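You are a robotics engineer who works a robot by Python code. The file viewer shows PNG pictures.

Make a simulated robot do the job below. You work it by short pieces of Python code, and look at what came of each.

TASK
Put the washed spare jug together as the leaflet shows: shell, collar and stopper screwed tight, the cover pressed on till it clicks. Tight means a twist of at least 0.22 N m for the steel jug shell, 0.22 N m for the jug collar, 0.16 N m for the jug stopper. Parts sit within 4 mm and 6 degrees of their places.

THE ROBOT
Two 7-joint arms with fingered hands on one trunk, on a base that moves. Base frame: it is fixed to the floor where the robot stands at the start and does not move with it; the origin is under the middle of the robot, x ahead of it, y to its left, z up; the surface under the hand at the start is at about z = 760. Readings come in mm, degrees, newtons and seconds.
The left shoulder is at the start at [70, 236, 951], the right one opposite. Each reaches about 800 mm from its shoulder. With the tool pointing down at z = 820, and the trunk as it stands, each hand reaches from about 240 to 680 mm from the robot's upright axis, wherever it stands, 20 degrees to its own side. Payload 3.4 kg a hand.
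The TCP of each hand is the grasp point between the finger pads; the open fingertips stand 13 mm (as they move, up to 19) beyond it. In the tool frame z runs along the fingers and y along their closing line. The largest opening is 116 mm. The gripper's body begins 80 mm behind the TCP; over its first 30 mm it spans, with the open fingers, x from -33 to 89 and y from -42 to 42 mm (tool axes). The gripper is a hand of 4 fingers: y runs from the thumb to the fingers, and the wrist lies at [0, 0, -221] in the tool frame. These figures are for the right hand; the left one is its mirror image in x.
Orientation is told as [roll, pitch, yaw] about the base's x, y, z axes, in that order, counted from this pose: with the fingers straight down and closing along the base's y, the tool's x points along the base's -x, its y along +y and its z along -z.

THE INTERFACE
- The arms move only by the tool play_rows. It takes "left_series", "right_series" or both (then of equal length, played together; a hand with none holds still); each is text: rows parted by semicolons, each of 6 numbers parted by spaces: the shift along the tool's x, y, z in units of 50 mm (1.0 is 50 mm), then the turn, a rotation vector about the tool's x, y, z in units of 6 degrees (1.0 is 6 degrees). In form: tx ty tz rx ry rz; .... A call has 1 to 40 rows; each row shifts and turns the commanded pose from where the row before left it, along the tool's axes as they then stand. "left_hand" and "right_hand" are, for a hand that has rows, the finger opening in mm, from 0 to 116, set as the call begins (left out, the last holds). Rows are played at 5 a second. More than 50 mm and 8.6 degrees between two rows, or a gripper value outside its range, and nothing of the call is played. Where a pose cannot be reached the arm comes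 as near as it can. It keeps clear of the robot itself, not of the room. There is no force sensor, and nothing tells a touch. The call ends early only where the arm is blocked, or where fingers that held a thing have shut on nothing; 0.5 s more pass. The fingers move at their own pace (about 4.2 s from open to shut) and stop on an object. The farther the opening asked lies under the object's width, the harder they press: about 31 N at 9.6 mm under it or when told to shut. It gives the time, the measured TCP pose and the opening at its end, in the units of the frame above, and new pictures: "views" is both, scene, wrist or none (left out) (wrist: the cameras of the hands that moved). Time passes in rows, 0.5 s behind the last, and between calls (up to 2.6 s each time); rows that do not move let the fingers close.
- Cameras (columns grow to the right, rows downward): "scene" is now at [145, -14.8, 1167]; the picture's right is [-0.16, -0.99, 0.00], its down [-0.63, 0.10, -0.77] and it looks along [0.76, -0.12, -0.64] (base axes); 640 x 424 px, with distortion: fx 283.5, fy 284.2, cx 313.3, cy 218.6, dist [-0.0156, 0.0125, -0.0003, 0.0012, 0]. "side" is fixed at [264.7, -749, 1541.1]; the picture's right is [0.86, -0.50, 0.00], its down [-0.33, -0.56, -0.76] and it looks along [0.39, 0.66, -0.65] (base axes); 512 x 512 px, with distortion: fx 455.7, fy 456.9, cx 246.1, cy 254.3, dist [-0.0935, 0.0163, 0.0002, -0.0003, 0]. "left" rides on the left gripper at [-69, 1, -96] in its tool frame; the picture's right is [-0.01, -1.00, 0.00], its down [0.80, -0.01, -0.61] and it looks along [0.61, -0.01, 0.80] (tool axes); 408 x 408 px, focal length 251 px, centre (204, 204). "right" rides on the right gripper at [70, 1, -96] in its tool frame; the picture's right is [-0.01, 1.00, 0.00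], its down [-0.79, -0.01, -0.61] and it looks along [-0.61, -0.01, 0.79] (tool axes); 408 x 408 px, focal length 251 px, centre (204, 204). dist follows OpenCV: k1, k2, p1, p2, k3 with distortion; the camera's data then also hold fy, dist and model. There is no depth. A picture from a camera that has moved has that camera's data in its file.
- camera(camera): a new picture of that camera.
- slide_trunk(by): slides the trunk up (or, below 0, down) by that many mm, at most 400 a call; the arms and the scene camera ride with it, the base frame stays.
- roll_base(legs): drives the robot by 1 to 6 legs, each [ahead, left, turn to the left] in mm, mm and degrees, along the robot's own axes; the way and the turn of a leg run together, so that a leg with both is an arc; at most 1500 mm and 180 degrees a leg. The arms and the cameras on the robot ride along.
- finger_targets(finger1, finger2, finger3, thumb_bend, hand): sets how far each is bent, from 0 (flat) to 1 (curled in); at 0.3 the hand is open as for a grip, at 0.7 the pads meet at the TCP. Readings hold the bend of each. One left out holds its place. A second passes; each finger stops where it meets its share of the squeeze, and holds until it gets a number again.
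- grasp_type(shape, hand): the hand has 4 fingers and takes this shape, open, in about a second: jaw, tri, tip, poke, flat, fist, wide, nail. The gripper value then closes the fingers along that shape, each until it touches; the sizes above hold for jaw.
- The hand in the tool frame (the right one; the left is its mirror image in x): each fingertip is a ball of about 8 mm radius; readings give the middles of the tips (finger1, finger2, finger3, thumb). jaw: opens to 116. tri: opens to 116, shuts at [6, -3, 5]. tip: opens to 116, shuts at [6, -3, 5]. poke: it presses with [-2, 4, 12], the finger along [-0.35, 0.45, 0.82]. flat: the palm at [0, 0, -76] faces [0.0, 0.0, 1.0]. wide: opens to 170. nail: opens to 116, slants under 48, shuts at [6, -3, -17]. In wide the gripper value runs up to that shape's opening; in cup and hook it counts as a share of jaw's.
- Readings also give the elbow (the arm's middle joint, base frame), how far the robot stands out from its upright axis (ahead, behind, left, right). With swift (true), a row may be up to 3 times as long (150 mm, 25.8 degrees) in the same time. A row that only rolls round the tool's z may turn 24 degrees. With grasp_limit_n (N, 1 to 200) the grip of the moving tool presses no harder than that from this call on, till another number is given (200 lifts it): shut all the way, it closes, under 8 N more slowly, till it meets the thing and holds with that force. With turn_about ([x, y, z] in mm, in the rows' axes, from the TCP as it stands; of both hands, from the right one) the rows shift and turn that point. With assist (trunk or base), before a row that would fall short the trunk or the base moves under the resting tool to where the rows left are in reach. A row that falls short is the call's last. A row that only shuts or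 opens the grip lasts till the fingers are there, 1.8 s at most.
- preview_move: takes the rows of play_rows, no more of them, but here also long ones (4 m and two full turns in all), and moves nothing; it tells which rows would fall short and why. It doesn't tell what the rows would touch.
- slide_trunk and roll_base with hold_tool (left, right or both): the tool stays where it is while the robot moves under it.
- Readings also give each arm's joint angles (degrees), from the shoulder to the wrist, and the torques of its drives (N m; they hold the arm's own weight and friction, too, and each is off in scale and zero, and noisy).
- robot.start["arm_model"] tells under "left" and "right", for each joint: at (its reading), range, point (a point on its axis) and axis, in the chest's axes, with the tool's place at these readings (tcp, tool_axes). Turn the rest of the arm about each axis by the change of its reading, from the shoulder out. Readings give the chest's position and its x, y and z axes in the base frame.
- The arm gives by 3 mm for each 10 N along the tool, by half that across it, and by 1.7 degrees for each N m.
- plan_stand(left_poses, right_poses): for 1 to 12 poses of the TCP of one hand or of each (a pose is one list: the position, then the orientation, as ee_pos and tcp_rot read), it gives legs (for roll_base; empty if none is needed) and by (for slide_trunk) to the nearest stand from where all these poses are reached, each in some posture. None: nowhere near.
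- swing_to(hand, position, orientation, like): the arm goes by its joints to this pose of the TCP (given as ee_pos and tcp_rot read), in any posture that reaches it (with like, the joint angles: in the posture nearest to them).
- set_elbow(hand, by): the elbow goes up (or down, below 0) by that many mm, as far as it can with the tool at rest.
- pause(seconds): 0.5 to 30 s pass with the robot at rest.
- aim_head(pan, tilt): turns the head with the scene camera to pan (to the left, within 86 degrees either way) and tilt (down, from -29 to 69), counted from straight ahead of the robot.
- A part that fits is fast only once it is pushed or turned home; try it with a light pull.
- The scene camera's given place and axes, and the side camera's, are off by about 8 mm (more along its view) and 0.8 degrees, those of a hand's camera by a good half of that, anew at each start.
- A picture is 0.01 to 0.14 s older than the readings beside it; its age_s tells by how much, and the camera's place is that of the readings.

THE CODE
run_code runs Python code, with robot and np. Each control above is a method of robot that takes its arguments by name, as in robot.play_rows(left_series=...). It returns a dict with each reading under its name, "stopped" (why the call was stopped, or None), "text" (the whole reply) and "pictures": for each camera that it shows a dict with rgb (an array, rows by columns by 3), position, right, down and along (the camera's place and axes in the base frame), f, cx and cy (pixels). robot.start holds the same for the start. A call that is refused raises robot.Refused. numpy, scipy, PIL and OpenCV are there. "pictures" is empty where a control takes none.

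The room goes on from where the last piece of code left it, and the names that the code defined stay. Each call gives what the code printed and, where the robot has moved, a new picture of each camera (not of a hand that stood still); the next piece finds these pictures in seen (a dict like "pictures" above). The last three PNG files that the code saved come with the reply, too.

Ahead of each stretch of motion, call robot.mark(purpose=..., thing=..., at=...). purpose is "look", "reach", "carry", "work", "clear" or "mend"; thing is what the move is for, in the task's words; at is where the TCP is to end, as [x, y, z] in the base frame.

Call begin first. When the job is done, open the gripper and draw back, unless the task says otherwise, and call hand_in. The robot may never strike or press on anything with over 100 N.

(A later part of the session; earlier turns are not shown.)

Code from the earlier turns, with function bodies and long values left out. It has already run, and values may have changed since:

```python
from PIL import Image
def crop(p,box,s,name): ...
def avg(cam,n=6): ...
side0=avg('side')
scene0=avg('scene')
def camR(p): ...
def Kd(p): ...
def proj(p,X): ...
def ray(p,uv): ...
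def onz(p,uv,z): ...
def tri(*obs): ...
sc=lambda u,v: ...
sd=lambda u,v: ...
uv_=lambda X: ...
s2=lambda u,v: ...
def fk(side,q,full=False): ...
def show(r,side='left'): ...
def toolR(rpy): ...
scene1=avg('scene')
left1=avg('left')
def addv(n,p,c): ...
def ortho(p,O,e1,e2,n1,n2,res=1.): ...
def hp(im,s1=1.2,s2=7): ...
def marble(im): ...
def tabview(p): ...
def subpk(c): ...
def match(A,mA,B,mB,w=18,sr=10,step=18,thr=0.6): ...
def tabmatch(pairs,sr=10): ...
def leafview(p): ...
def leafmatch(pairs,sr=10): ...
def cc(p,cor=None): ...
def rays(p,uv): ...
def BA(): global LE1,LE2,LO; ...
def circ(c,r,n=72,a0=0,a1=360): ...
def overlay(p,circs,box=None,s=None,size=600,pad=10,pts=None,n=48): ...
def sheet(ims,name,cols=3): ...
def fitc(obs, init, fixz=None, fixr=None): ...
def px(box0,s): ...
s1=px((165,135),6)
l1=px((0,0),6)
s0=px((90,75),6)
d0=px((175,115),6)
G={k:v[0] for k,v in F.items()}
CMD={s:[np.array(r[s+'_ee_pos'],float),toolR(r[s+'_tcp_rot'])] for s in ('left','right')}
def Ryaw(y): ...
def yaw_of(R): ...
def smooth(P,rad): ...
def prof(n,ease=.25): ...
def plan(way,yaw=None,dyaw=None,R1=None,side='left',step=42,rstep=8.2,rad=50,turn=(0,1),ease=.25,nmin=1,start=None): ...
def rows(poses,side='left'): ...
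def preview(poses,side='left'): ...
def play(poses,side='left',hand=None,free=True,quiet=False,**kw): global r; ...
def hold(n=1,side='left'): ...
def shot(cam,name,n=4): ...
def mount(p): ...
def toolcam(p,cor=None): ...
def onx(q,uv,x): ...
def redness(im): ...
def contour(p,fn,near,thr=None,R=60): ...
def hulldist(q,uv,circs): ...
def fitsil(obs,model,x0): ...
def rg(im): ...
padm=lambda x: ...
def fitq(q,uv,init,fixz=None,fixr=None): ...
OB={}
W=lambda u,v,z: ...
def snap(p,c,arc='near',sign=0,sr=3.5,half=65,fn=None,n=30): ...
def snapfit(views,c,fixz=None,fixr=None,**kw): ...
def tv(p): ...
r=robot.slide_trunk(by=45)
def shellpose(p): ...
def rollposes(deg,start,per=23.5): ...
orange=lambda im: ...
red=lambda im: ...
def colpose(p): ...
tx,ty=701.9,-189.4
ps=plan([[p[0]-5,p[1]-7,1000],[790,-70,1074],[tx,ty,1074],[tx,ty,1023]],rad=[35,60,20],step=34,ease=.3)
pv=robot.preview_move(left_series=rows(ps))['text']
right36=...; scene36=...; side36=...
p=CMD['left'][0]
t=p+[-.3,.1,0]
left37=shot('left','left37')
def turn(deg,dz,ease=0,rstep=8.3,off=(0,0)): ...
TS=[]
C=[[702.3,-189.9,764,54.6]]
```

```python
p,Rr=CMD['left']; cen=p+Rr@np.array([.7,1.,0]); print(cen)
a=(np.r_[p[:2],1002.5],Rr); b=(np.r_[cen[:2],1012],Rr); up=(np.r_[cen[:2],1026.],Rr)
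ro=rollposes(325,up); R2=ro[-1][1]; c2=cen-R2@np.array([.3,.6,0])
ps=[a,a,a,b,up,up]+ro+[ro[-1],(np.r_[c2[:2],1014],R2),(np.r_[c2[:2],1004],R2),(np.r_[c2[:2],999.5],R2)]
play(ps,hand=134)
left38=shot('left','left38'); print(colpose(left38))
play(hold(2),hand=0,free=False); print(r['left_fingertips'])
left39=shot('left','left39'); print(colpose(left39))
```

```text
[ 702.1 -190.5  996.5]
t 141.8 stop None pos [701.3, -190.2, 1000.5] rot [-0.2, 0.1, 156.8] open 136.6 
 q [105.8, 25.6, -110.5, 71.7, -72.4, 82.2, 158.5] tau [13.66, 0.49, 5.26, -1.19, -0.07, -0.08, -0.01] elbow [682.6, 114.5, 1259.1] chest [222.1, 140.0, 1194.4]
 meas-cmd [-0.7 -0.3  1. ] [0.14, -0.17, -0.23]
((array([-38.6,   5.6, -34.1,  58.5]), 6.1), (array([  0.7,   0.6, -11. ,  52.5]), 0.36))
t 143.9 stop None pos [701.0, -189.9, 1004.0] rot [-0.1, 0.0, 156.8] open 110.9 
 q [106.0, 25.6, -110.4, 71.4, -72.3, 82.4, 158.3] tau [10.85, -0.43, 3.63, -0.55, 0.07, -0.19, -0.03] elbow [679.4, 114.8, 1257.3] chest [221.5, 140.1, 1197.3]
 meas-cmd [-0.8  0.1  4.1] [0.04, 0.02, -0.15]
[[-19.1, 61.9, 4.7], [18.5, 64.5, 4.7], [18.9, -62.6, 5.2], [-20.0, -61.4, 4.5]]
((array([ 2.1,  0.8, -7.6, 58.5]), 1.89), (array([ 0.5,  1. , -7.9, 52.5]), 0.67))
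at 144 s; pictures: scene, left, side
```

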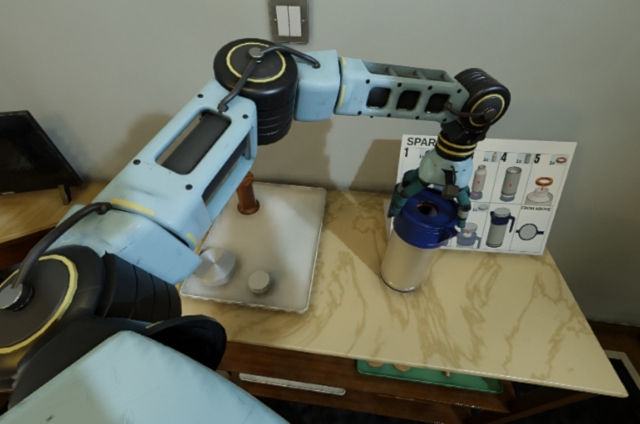

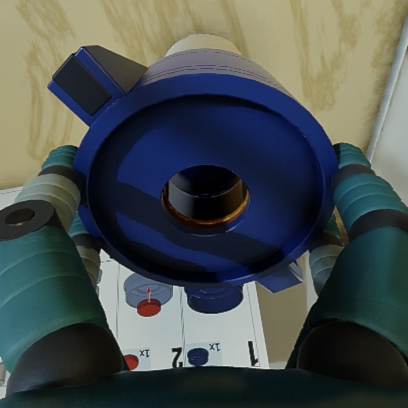

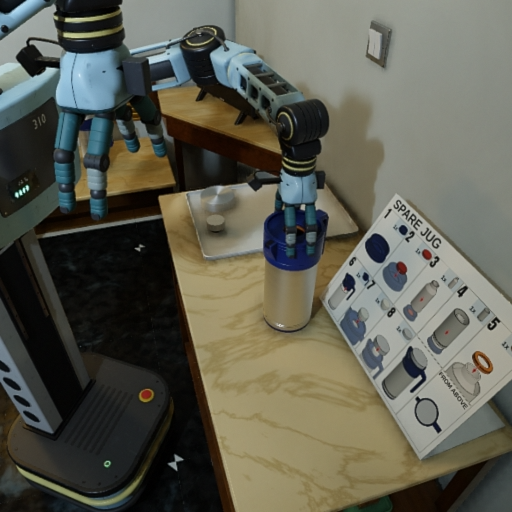

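```python
tot=330
for deg,dz in ((49,-4),(49,-.5),(41,-.5),(33,-.4))+((16.5,-.2),)*9:
    tq=turn(deg,dz,off=(.5,1.)); tot+=deg
    if abs(tq)>.36: break
print(tot)
left40=shot('left','left40'); side40=shot('side','side40'); scene40=shot('scene','scene40'); right40=shot('right','right40')
sheet([overlay(p,C,size=500,n=12) for p in (scene36,side36,right36,scene40,side40,right40)],'a.png'); print(colpose(left40))
```

```text
pos [701.1, -191.1, 1001.6] cmdz 995.8 rot [-0.1, 0.1, 107.9] lag -0.1 j7 109.7 tau [9.1, -1.61, 2.6, 0.15, 0.05, -0.57, 0.08] open 110.7
pos [701.9, -191.8, 1003.1] cmdz 995.3 rot [-0.1, -0.1, 58.9] lag -0.1 j7 60.7 tau [7.65, -0.67, 2.04, 0.15, -0.08, -0.45, -0.1] open 110.6
pos [702.0, -192.7, 1002.0] cmdz 994.8 rot [0.0, 0.0, 18.0] lag 0.0 j7 20.0 tau [7.36, -1.28, 2.48, 0.39, 0.25, -0.66, -0.1] open 110.6
pos [701.8, -192.9, 1001.5] cmdz 994.4 rot [-0.1, -0.1, -15.1] lag -0.1 j7 -13.0 tau [7.31, -0.84, 1.89, 0.6, 0.27, -0.41, -0.04] open 110.1
pos [702.4, -192.0, 1001.4] cmdz 994.2 rot [-0.1, -0.1, -31.3] lag 0.2 j7 -29.1 tau [7.2, -0.97, 2.33, 0.69, 0.34, -0.29, -0.19] open 110.1
pos [702.2, -192.1, 1001.2] cmdz 994.0 rot [0.0, -0.4, -47.4] lag 0.6 j7 -44.9 tau [7.42, -1.14, 1.73, 0.4, 0.13, -0.22, -0.44] open 110.1
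535.0
((array([-47.9,  -1.7, -39.3,  58.5]), 4.3), (array([ 0.8,  0.8, -8.1, 52.5]), 1.09))
at 153 s; pictures: scene, left, side, a.png
```

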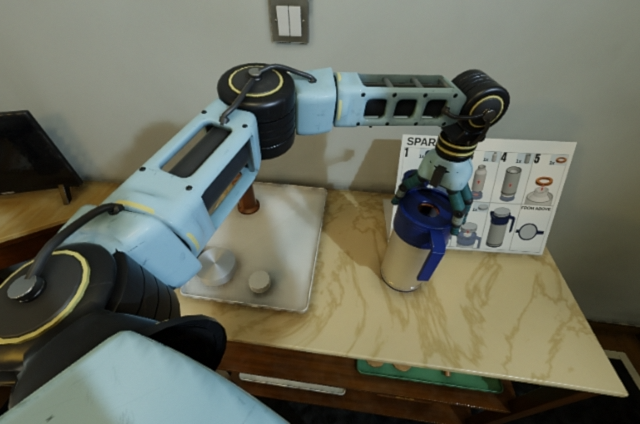

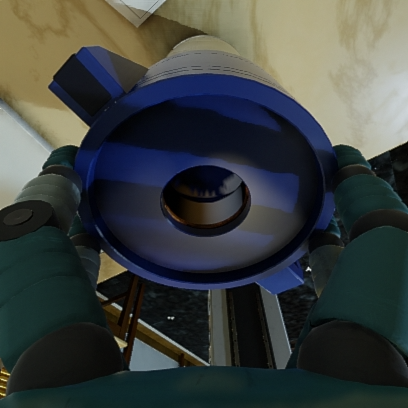

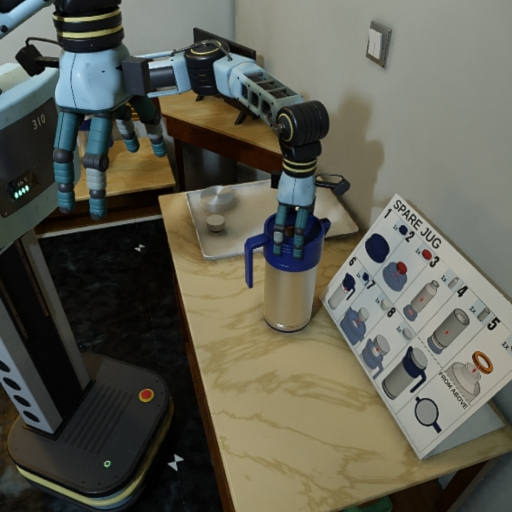

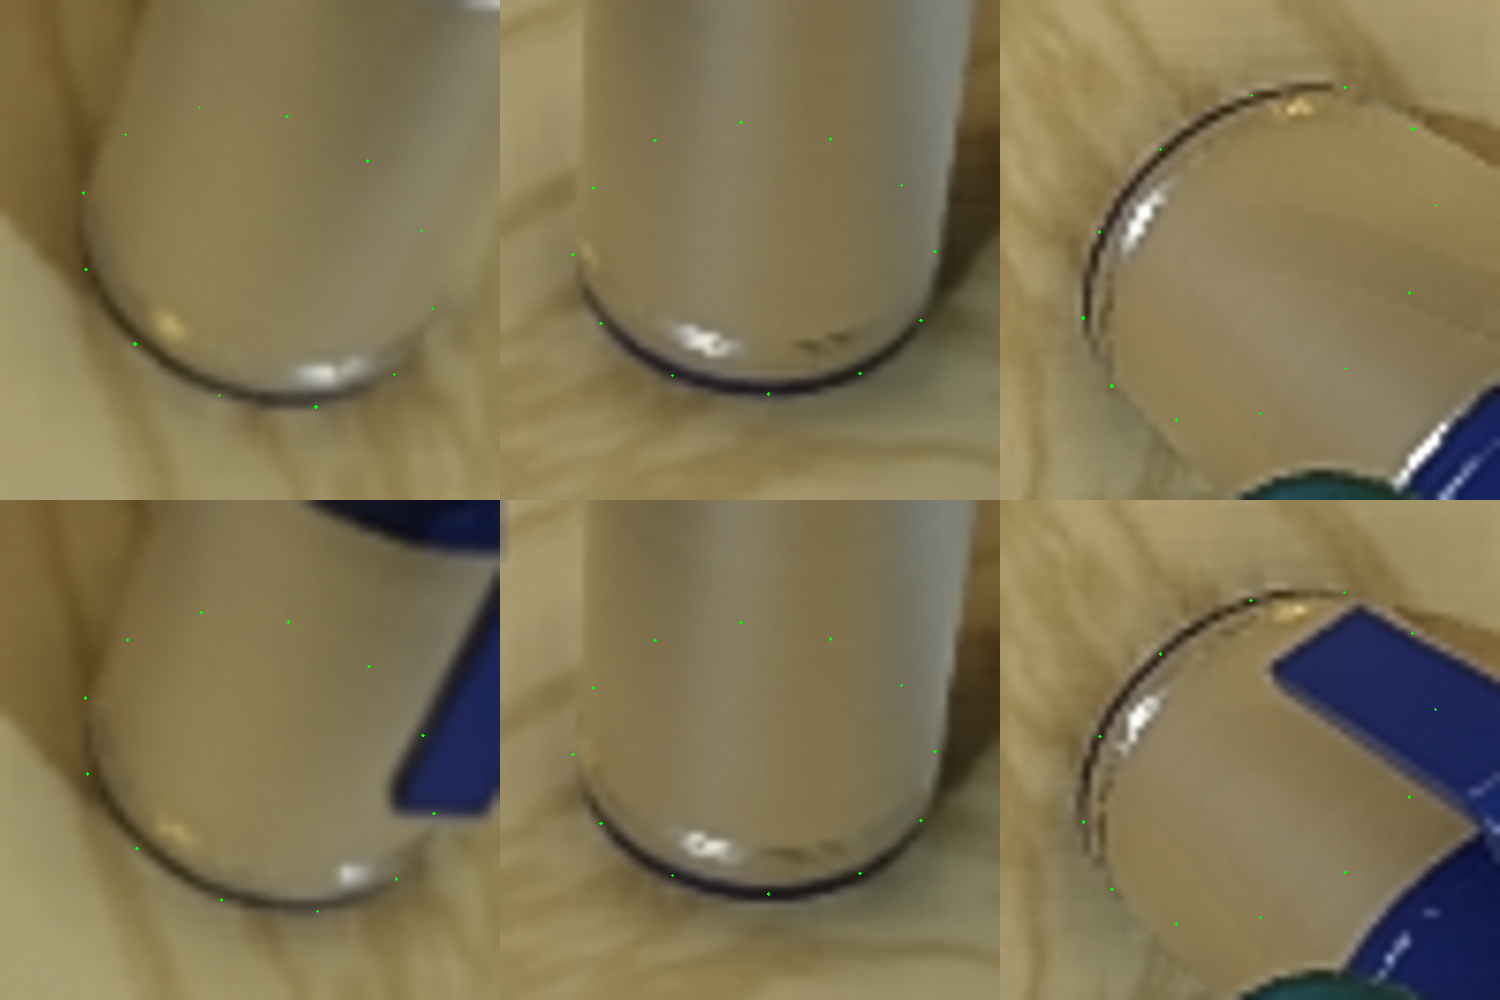

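```python
OB['stopper']=[(scene1,s1(482,815,555,752,619,805,548,867)),(left1,l1(647,497,708,431,791,520,728,588)),(scene0,s0(538,748,618,696,682,724,600,774)),(side0,d0(187,634,243,598,299,632,243,668))]
G['stopper'],e=fitc(OB['stopper'],G['stopper']); print(G['stopper'],e)
robot.mark(purpose='clear',thing='jug collar',at=[702,-191,1035])
p,Rr=CMD['left']; up=(np.r_[p[:2],1000.5],Rr)
play([up,up]+plan([[p[0],p[1],1036]],start=up,step=20,ease=.3),hand=128,quiet=True)
left41=shot('left','left41'); C41=[CMD['left'][0].copy(),CMD['left'][1].copy()]
sx,sy=G['stopper'][:2]
robot.mark(purpose='reach',thing='jug stopper',at=[sx,sy,794])
ps=plan([[703,-95,1050],[sx,sy,930],[sx,sy,828]],yaw=60,rad=[50,70],step=44,rstep=8.5,ease=.2)
pv=robot.preview_move(left_series=rows(ps))['text']; print(len(ps),pv)
if 'every row' in pv:
    play(ps,hand=60); print(r['left_fingertips'])
    left42=shot('left','left42'); scene42=shot('scene','scene42'); side42=shot('side','side42'); right42=shot('right','right42')
    crop(left41,(70,0,340,270),4,'a.png'); crop(left42,(80,50,330,300),4,'b.png')
```

```text
[711.  171.9 795.2  26.1] 0.31
16 every row is in reach
left fingertips at the last pose, as now bent (base frame): [[659.0, 224.0, 827.0], [640.0, 191.0, 827.0], [765.0, 118.0, 827.0], [783.0, 152.0, 826.0]]
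t 158.8 stop None pos [710.9, 172.1, 827.6] rot [0.1, 0.2, 60.0] open 59.5 
 q [92.0, 99.8, -122.1, 126.5, -109.1, 66.3, 50.1] tau [3.72, -0.59, 4.84, 1.18, 0.01, 0.05, 0.05] elbow [637.8, 441.0, 1180.3] chest [222.2, 141.8, 1197.5]
 meas-cmd [-0.1  0.2 -0.4] [-0.12, 0.19, -0.0]
[[-18.9, 38.4, 5.1], [18.5, 37.9, 5.0], [19.5, -37.3, 4.4], [-19.0, -37.6, 5.3]]
at 159 s; pictures: scene, left, side, a.png, b.png
```

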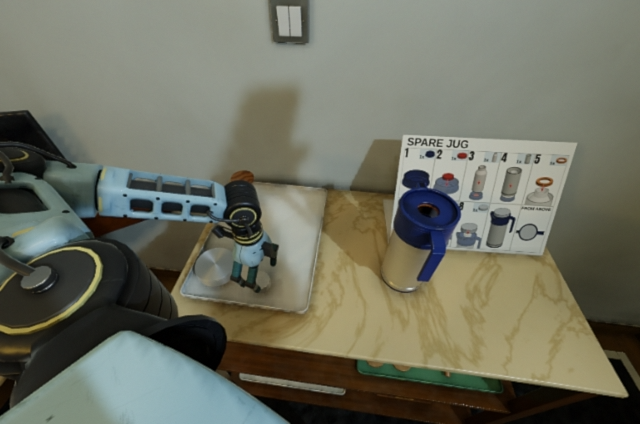

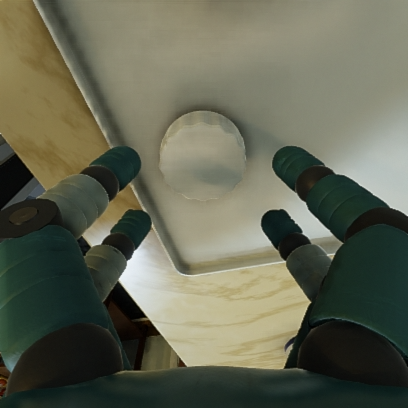

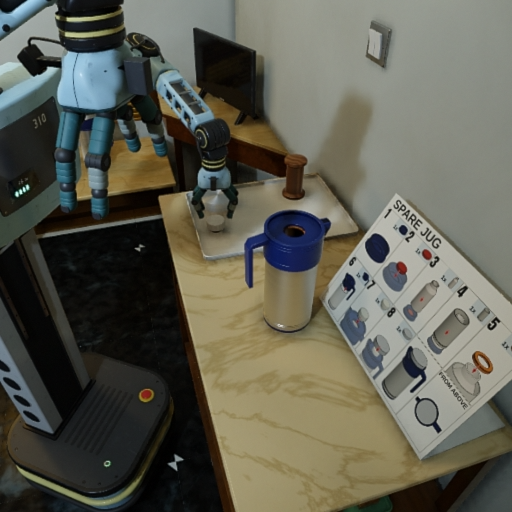

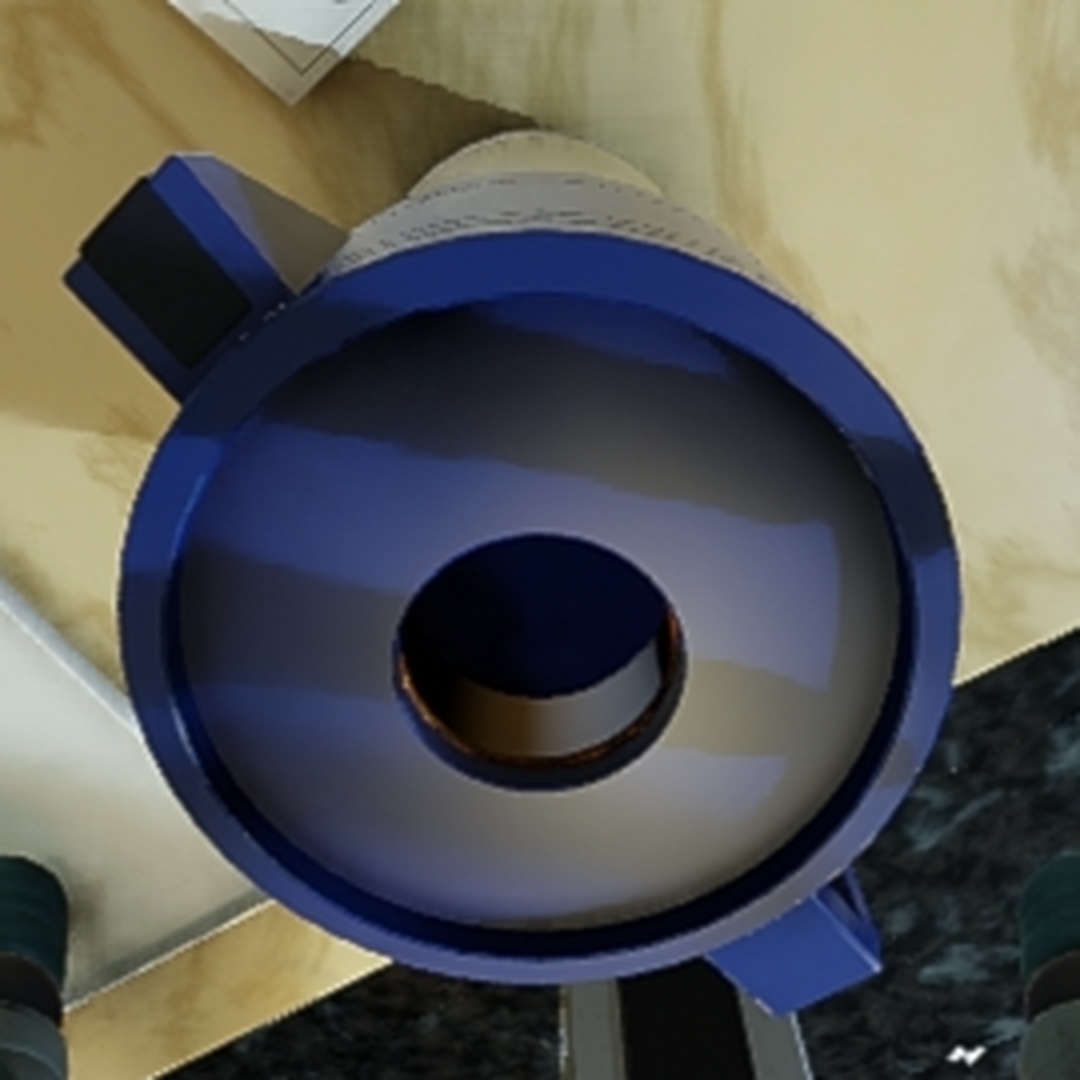

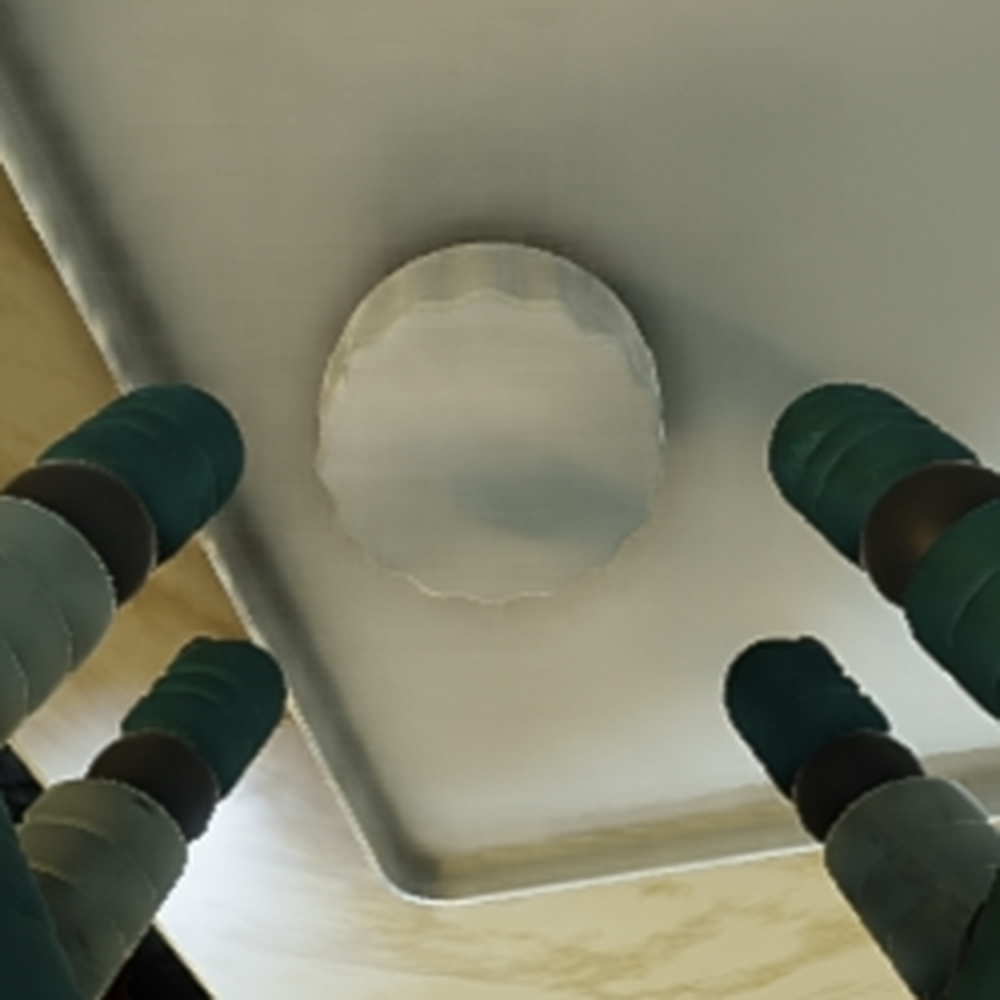

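```python
a42=px((80,50),4); q=toolcam(left42)
top42=a42(316,465,666,432,487,289,497,604,553,593,440,597,352,545,640,528)
for z in (31,32.5,34): print(fitq(q,top42,[0,0,z,26],fixz=z))
print(fitc(OB['stopper']+[(left42,top42)],G['stopper']))
for z in (48,50,52,54): print('head bottom',fitq(q,a42(490,241,380,283,600,280,335,350,650,350),[0,0,z,26.3],fixz=z,fixr=26.3))
T=tv(left41); a41=px((70,0),4)
c,e=snapfit([T],[0,1,27,58.5],fixr=58.5,arc='all',sign=1,fn=red,sr=4,n=80); print(c,e, C41[0]+C41[1]@c[:3])
h_,e=fitq(cc(T),a41(391,665,687,655,540,533,538,791),[0,1,35,21.4],fixr=21.4); print(h_,e,C41[0]+C41[1]@h_[:3])
print(snapfit([scene42,side42,left41],[702,-191,1009,58.5],arc='far',sign=1,fn=red,half=80,sr=2.5,n=50))
```

```text
(array([-2.9,  2.5, 31. , 25.3]), 0.09)
(array([-2.1,  2.5, 32.5, 25.6]), 0.09)
(array([-1.2,  2.5, 34. , 25.9]), 0.09)
(array([712. , 173.2, 793.6,  25.7]), 0.39)
head bottom (array([-2.4,  2.2, 48. , 26.3]), 0.16)
head bottom (array([-1.9,  2.2, 50. , 26.3]), 0.09)
head bottom (array([-1.4,  2.2, 52. , 26.3]), 0.06)
head bottom (array([-0.9,  2.2, 54. , 26.3]), 0.14)
[ 0.7  1.1 26.7 58.5] 0.82 [ 702.3 -191.  1009.7]
[-0.9  1.2 31.6 21.4] 0.08 [ 703.5 -192.1 1004.8]
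(array([ 701.6, -190.9, 1008.8,   58.8]), 1.08)
at 159 s; pictures: none, as the robot has not moved
```

```python
p,Rr=CMD['left']; t=p+Rr@np.array([-1.7,2.4,0])
play(plan([t-[0,0,10],t-[0,0,35]],step=15,rad=6),hand=56)
left43=shot('left','left43')
play(hold(2),hand=0,free=False); print(r['left_fingertips'],r['left_bend'])
left44=shot('left','left44'); STOPZ=CMD['left'][0][2]
robot.mark(purpose='carry',thing='jug stopper',at=[702.3,-191,1022])
p=CMD['left'][0]; tx,ty=702.3,-191.0
ps=plan([[p[0],p[1],900],[703,-75,1066],[tx,ty,1066],[tx,ty,1042]],yaw=163,rad=[70,50,20],step=42,rstep=8.5,turn=(.05,.97))
pv=robot.preview_move(left_series=rows(ps))['text']; print(len(ps),pv)
if 'every row' in pv and 28<r['left_opening']<45:
    play(ps); print(r['left_fingertips'])
    left45=shot('left','left45'); scene45=shot('scene','scene45',6); side45=shot('side','side45',6); right45=shot('right','right45',6)
    sheet([Image.fromarray(p['rgb']).crop((120,100,290,270)).resize((680,680),Image.BICUBIC) for p in (left43,left44)],'a.png')
    crop(left45,(90,30,320,260),5,'b.png')
    sheet([overlay(p,[[702.3,-191,1009.5,58.5]],size=700,n=12) for p in (scene45,side45)],'c.png')
```

```text
t 159.8 stop None pos [711.4, 174.2, 792.2] rot [0.2, 0.2, 60.0] open 55.5 
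 q [88.2, 95.5, -125.6, 122.5, -111.8, 59.0, 52.4] tau [3.38, -0.09, 4.1, 1.33, -0.11, -0.07, 0.01] elbow [649.4, 425.8, 1180.2] chest [222.4, 141.7, 1197.5]
 meas-cmd [ 1.7 -0.4 -0.7] [-0.07, 0.27, -0.0]
t 161.5 stop None pos [711.3, 174.3, 792.1] rot [0.1, 0.2, 60.0] open 33.5 
 q [88.2, 95.5, -125.6, 122.5, -111.9, 59.0, 52.4] tau [3.9, 0.23, 4.56, 1.68, -0.02, -0.01, -0.01] elbow [649.4, 425.8, 1180.2] chest [222.3, 141.8, 1197.5]
 meas-cmd [ 1.  -0.2 -0.5] [-0.1, 0.09, 0.0]
[[-19.5, 22.6, 3.9], [18.5, 23.3, 4.2], [19.3, -23.2, 4.1], [-19.5, -20.9, 3.4]] [0.6, 0.59, 0.6, 0.58]
17 every row is in reach
left fingertips at the last pose, as now bent (base frame): [[676.0, -208.0, 1038.0], [712.0, -219.0, 1038.0], [726.0, -175.0, 1038.0], [688.0, -166.0, 1039.0]]
t 166.2 stop None pos [701.6, -192.2, 1041.7] rot [-0.2, 0.0, 162.7] open 33.8 
 q [102.9, 26.3, -98.2, 69.6, -78.6, 91.8, 164.7] tau [14.91, 0.49, 5.68, -0.78, 0.01, 0.07, -0.06] elbow [681.0, 114.2, 1248.5] chest [222.1, 140.5, 1197.1]
 meas-cmd [-0.7 -1.2 -0.3] [0.19, -0.06, -0.3]
[[-19.5, 22.6, 3.9], [19.6, 24.3, 3.7], [19.3, -23.2, 4.1], [-19.3, -21.6, 3.5]]
at 166 s; pictures: scene, left, side, a.png, b.png, c.png
```

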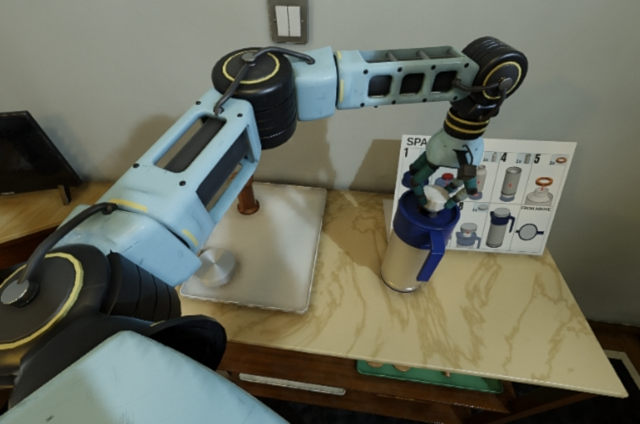

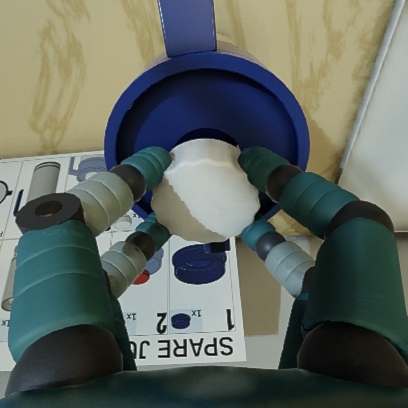

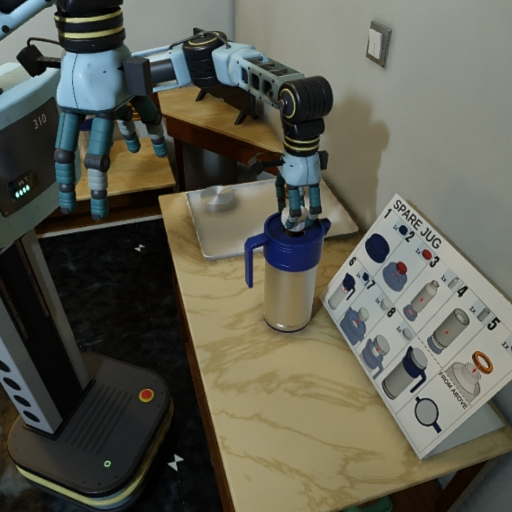

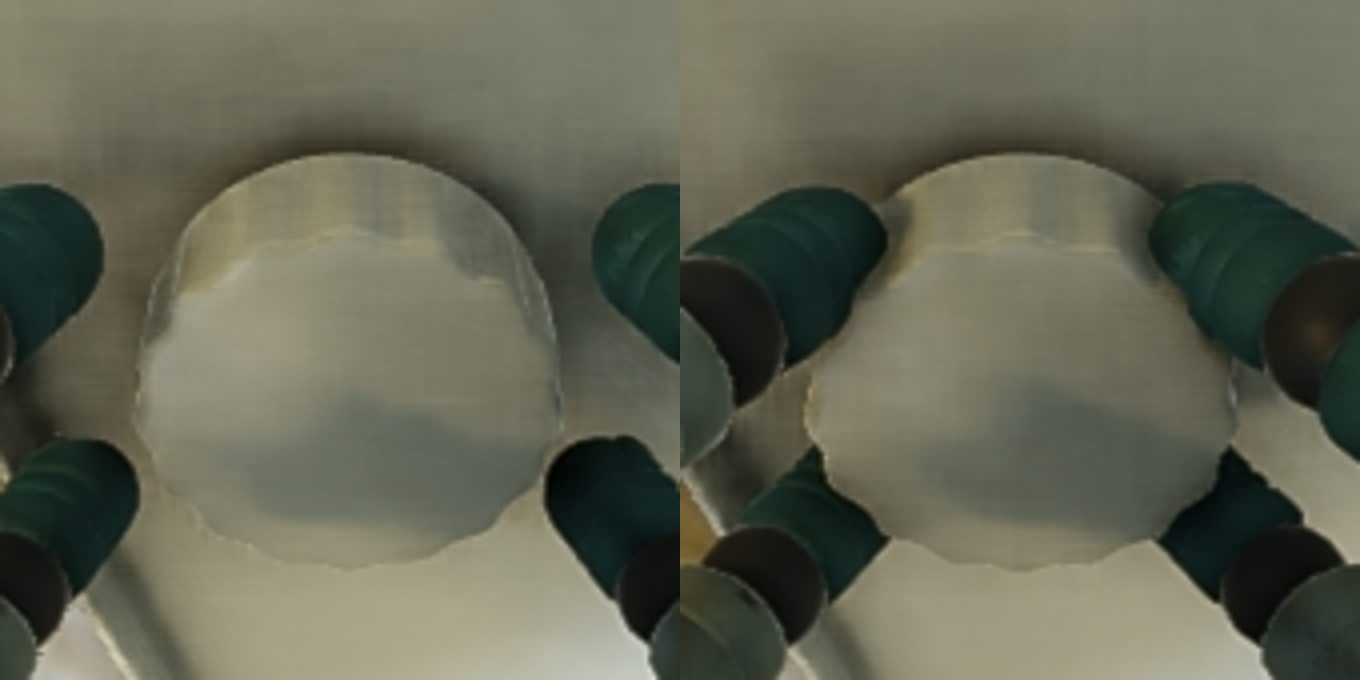

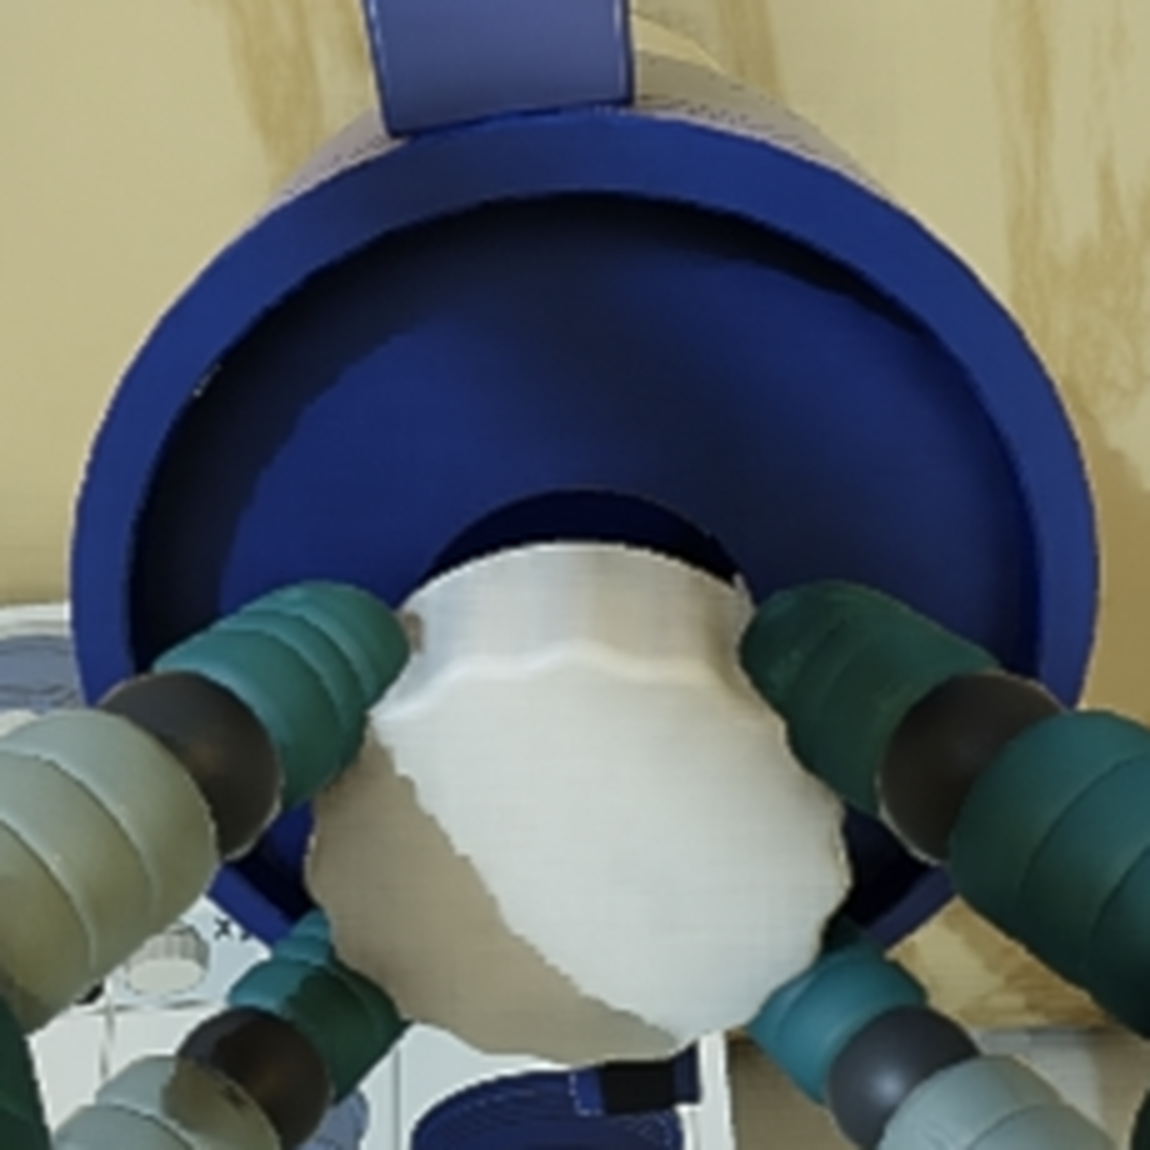

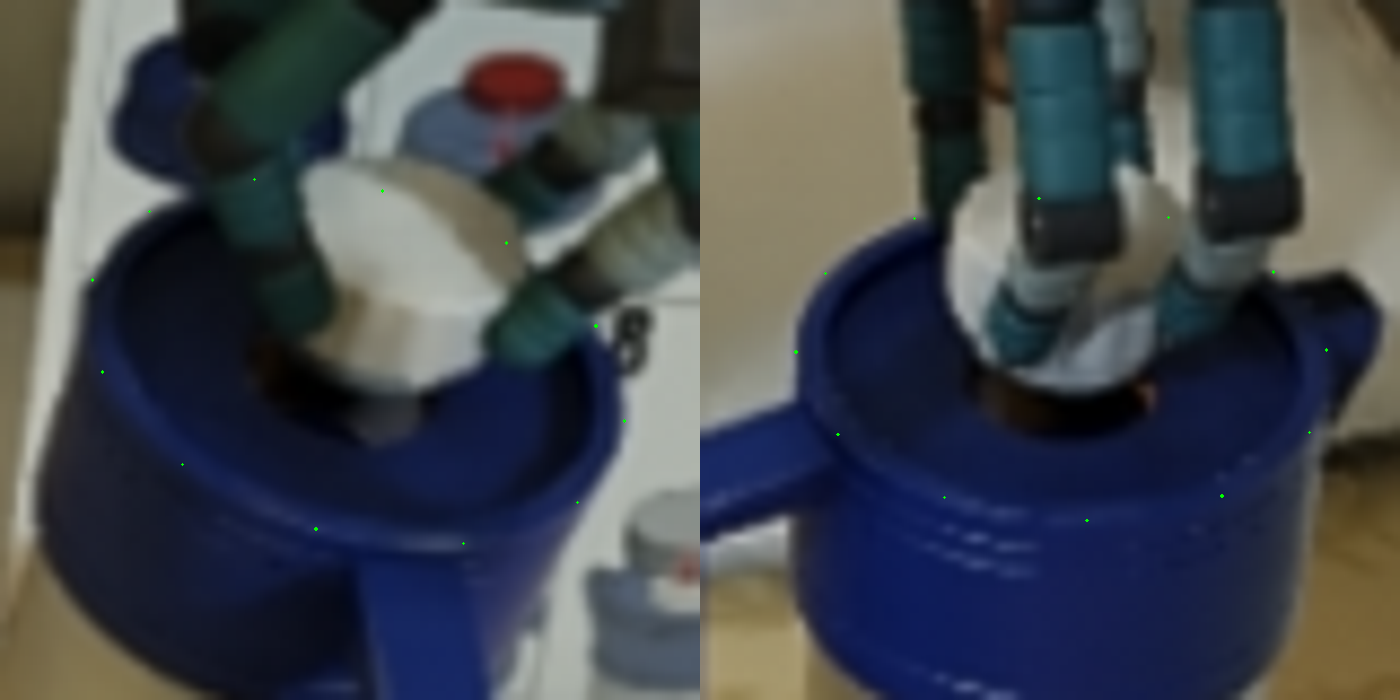

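```python
T=tv(left45); q=cc(T); a45=px((90,30),5)
for z in (-3,-2): print('top',fitq(q,a45(305,872,850,875,580,1064,585,645,470,1042,690,1042),[0,0,z,26],fixz=z))
print('hb',snapfit([T],[0,.5,16,26.3],fixz=16,fixr=26.3,arc='near',sign=-1,half=35,sr=3))
print('collar',fitq(q,a45(70,590,1100,580,210,893,945,905,590,108,200,270,970,265),[0,0,32,58.5],fixr=58.5),snapfit([T],[0,0,32,52.5],fixr=52.5,arc='near',sign=1,fn=lambda im:im[...,2].astype(np.float32),half=80,sr=5,n=60))
print('hole',fitq(q,a45(587,488,450,550,720,545),[0,0,40,22],fixz=39.5,fixr=22.5))
```

```text
top (array([-0.3,  0.8, -3. , 25.2]), 0.37)
top (array([ 0.4,  0.8, -2. , 25.5]), 0.38)
hb (array([ 0.3,  1. , 16. , 26.3]), 0.11)
collar (array([-0.8, -0.2, 32.6, 58.5]), 0.1) (array([-0.3,  0. , 32.6, 52.5]), 0.29)
hole (array([ 0.8, -0.4, 39.5, 22.5]), 0.22)
at 166 s; pictures: none, as the robot has not moved
```

```python
p,Rr=CMD['left']; t=p+Rr@np.array([-0.7,-1.0,0]); z45=p[2]
play(plan([t-[0,0,5],t-[0,0,22]],step=6,rad=3),free=False); print(z45,r['left_fingertips'])
left46=shot('left','left46'); T=tv(left46)
blue=lambda im:im[...,2].astype(np.float32)
print(snapfit([T],[0,.5,16,26.3],fixz=16,fixr=26.3,arc='near',sign=-1,half=35,sr=3),snapfit([T],[0,1,13,52.5],fixr=52.5,arc='near',sign=1,fn=blue,half=80,sr=5,n=60))
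```

```text
t 167.5 stop None pos [701.4, -190.8, 1024.4] rot [0.2, 0.4, 162.6] open 33.9 
 q [101.2, 27.2, -98.8, 71.3, -79.8, 89.5, 165.4] tau [9.42, -0.9, 3.14, -0.31, 0.32, 0.4, -0.04] elbow [684.0, 120.1, 1242.3] chest [221.5, 140.2, 1196.5]
 meas-cmd [-0.3 -0.5  4.5] [-0.31, -0.32, -0.3]
1041.895 [[-19.5, 22.6, 3.9], [19.6, 23.4, 4.0], [19.3, -23.2, 4.1], [-19.3, -21.6, 3.5]]
(array([ 0.5,  0.8, 16. , 26.3]), 0.09) (array([-0.2,  0.6, 12.9, 52.5]), 0.32)
at 167 s; pictures: scene, left, side
```

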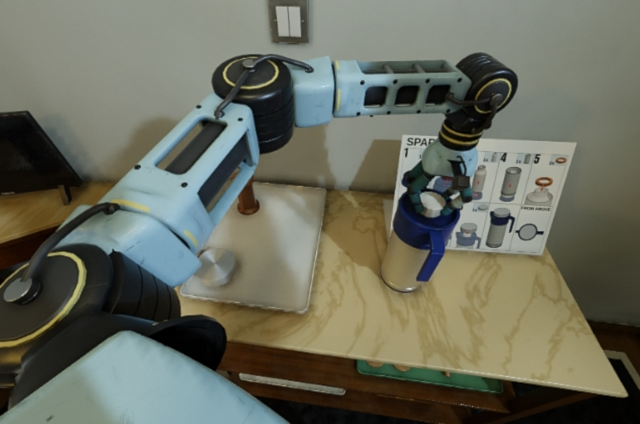

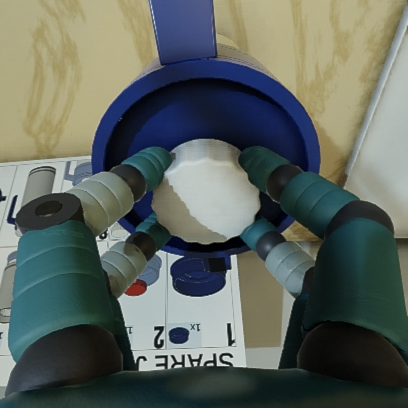

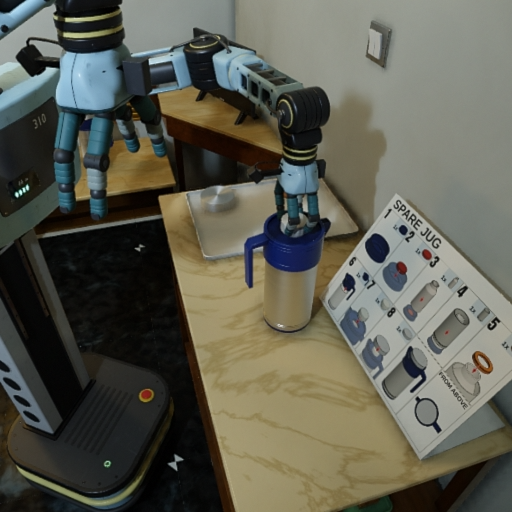

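```python
robot.mark(purpose='work',thing='jug stopper',at=[702,-191,1019])
tot=0
for deg,dz in ((232,-3),(49,-.5),(50,-.5)):
    tq=turn(deg,dz,off=(.4,.8)); tot+=deg
    if abs(tq)>.25: break
left47=shot('left','left47'); T=tv(left47)
print(tot,snapfit([T],[0,.5,16,26.3],fixz=16,fixr=26.3,arc='near',sign=-1,half=35,sr=3),snapfit([T],[0,1,11,52.5],fixr=52.5,arc='near',sign=1,fn=blue,half=80,sr=5,n=60))
```

```text
pos [700.8, -190.1, 1022.6] cmdz 1016.9 rot [0.2, 0.2, -68.9] lag 0.2 j7 -65.9 tau [8.85, -0.93, 2.81, 0.58, 0.39, -0.06, -0.06] open 33.3
pos [700.3, -190.1, 1021.3] cmdz 1016.4 rot [0.3, 0.2, -117.9] lag 0.2 j7 -114.7 tau [8.87, -0.72, 2.84, 0.29, 0.37, -0.11, -0.07] open 33.3
pos [699.8, -190.0, 1020.8] cmdz 1015.9 rot [0.3, 0.3, -168.0] lag 0.1 j7 -164.5 tau [8.34, -0.89, 2.7, 0.72, 0.63, 0.22, -0.05] open 33.4
331 (array([ 0.5,  0.7, 16. , 26.3]), 0.1) (array([-0.2,  0.6,  9.1, 52.5]), 0.24)
at 178 s; pictures: scene, left, side
```

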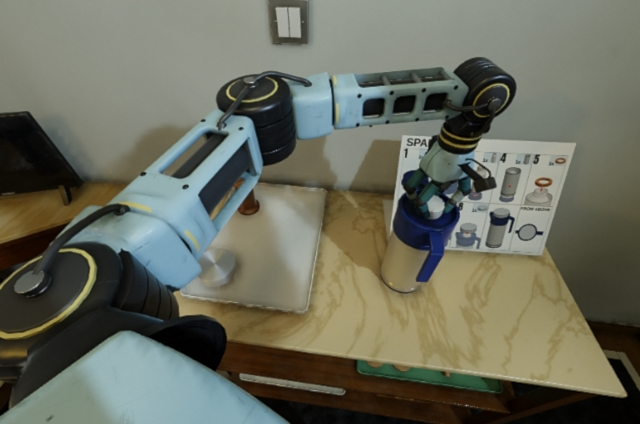

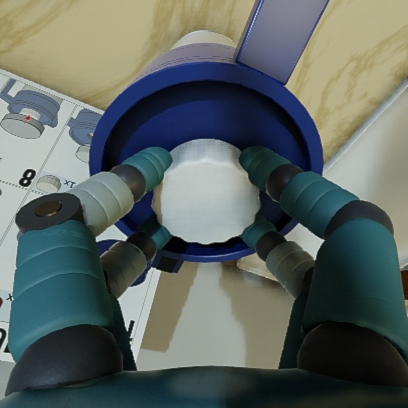

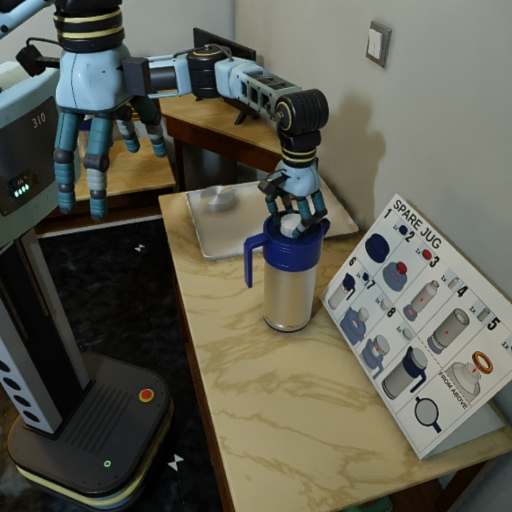

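```python
p,Rr=CMD['left']; cen=p+Rr@np.array([.4,.8,0]); print(cen)
R2=rollposes(258,(p,Rr))[-1][1]; c2=cen-R2@np.array([.3,.6,0])
a=(np.r_[p[:2],1020.7],Rr); up=(np.r_[c2[:2],1021.],Rr)
play([a,a,up]+rollposes(258,up),hand=52)
play(hold(2),hand=0,free=False); print(r['left_fingertips'])
left48=shot('left','left48'); T=tv(left48)
c=snapfit([T],[0,.5,16,26.3],fixz=16,fixr=26.3,arc='near',sign=-1,half=35,sr=3)[0]
print(c,snapfit([T],[0,1,10,52.5],fixr=52.5,arc='near',sign=1,fn=blue,half=80,sr=5,n=60))
IM=[left48]
for deg,dz in ((41,-5.5),(41,-.5),(41,-.5),(33,-.4))+((16.5,-.2),)*6:
    tq=turn(deg,dz,off=(.3,.6)); tot+=deg
    if abs(tq)>.28: break
left49=shot('left','left49'); T=tv(left49); side49=shot('side','side49'); scene49=shot('scene','scene49')
print(tot,snapfit([T],[0,.5,16,26.3],fixz=16,fixr=26.3,arc='near',sign=-1,half=35,sr=3),snapfit([T],[0,1,8,52.5],fixr=52.5,arc='near',sign=1,fn=blue,half=80,sr=5,n=60))
sheet([Image.fromarray(p['rgb']).crop((120,100,290,270)).resize((680,680),Image.BICUBIC) for p in (left48,left49)],'a.png')
```

```text
[ 701.8 -191.1 1015.9]
t 181.0 stop None pos [701.1, -190.3, 1021.3] rot [0.0, 0.1, 89.6] open 52.3 
 q [99.0, 27.6, -95.7, 71.4, -82.1, 90.9, 92.6] tau [14.18, -0.74, 5.77, -0.69, 0.0, 0.03, 0.01] elbow [686.6, 116.0, 1233.9] chest [222.6, 140.0, 1196.7]
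 meas-cmd [-1.3  0.5  0.3] [-0.1, 0.0, -0.29]
t 182.4 stop None pos [701.3, -191.0, 1020.2] rot [0.1, 0.1, 89.5] open 32.3 
 q [98.9, 27.6, -95.6, 71.4, -82.1, 90.8, 92.5] tau [14.8, 0.53, 6.17, -0.56, -0.09, 0.01, 0.0] elbow [686.6, 116.0, 1233.9] chest [222.8, 139.7, 1196.6]
 meas-cmd [-0.7 -0.3 -0.9] [-0.06, 0.1, -0.29]
[[-18.9, 23.9, 4.1], [19.3, 23.8, 4.6], [18.2, -24.7, 3.3], [-20.6, -21.1, 4.9]]
[ 1.1  0.9 16.  26.3] (array([ 0.1,  0.9,  8.9, 52.5]), 0.65)
pos [701.5, -190.2, 1018.7] cmdz 1015.6 rot [0.0, 0.2, 48.8] lag 0.0 j7 51.3 tau [10.71, -0.74, 3.33, -0.7, -0.15, 0.01, -0.04] open 32.7
pos [701.1, -190.6, 1018.2] cmdz 1015.1 rot [0.0, 0.1, 7.6] lag -0.2 j7 10.4 tau [9.95, -0.06, 3.57, 0.24, 0.11, -0.06, -0.1] open 32.7
pos [700.4, -191.4, 1018.1] cmdz 1014.6 rot [0.0, -0.1, -33.3] lag -0.1 j7 -30.6 tau [10.14, -0.27, 3.35, 0.39, 0.13, 0.02, -0.08] open 32.7
pos [700.0, -191.5, 1017.7] cmdz 1014.2 rot [0.1, 0.1, -66.5] lag -0.3 j7 -63.4 tau [10.44, -0.45, 3.42, 0.18, 0.2, -0.05, -0.08] open 32.7
pos [700.4, -190.4, 1017.1] cmdz 1014.0 rot [0.3, -0.1, -82.8] lag -0.1 j7 -79.6 tau [10.01, -0.96, 3.43, -0.03, 0.2, -0.01, -0.09] open 32.7
pos [700.1, -190.2, 1016.9] cmdz 1013.8 rot [0.3, -0.1, -99.0] lag 0.2 j7 -95.6 tau [10.22, -0.15, 3.47, 0.46, 0.18, -0.09, -0.15] open 32.7
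pos [699.6, -190.5, 1016.9] cmdz 1013.6 rot [0.3, -0.2, -115.5] lag 0.2 j7 -111.9 tau [10.91, 0.33, 3.16, 0.02, -0.09, 0.23, -0.28] open 32.7
pos [700.1, -190.3, 1016.5] cmdz 1013.4 rot [0.4, -0.1, -131.7] lag 0.5 j7 -128.3 tau [10.44, -1.07, 3.49, 0.07, -0.07, -0.15, -0.46] open 32.8
553.0 (array([ 1.3,  0.8, 16. , 26.3]), 0.1) (array([ 0.2,  0.6,  6.1, 52.5]), 0.57)
at 193 s; pictures: scene, left, side, a.png
```

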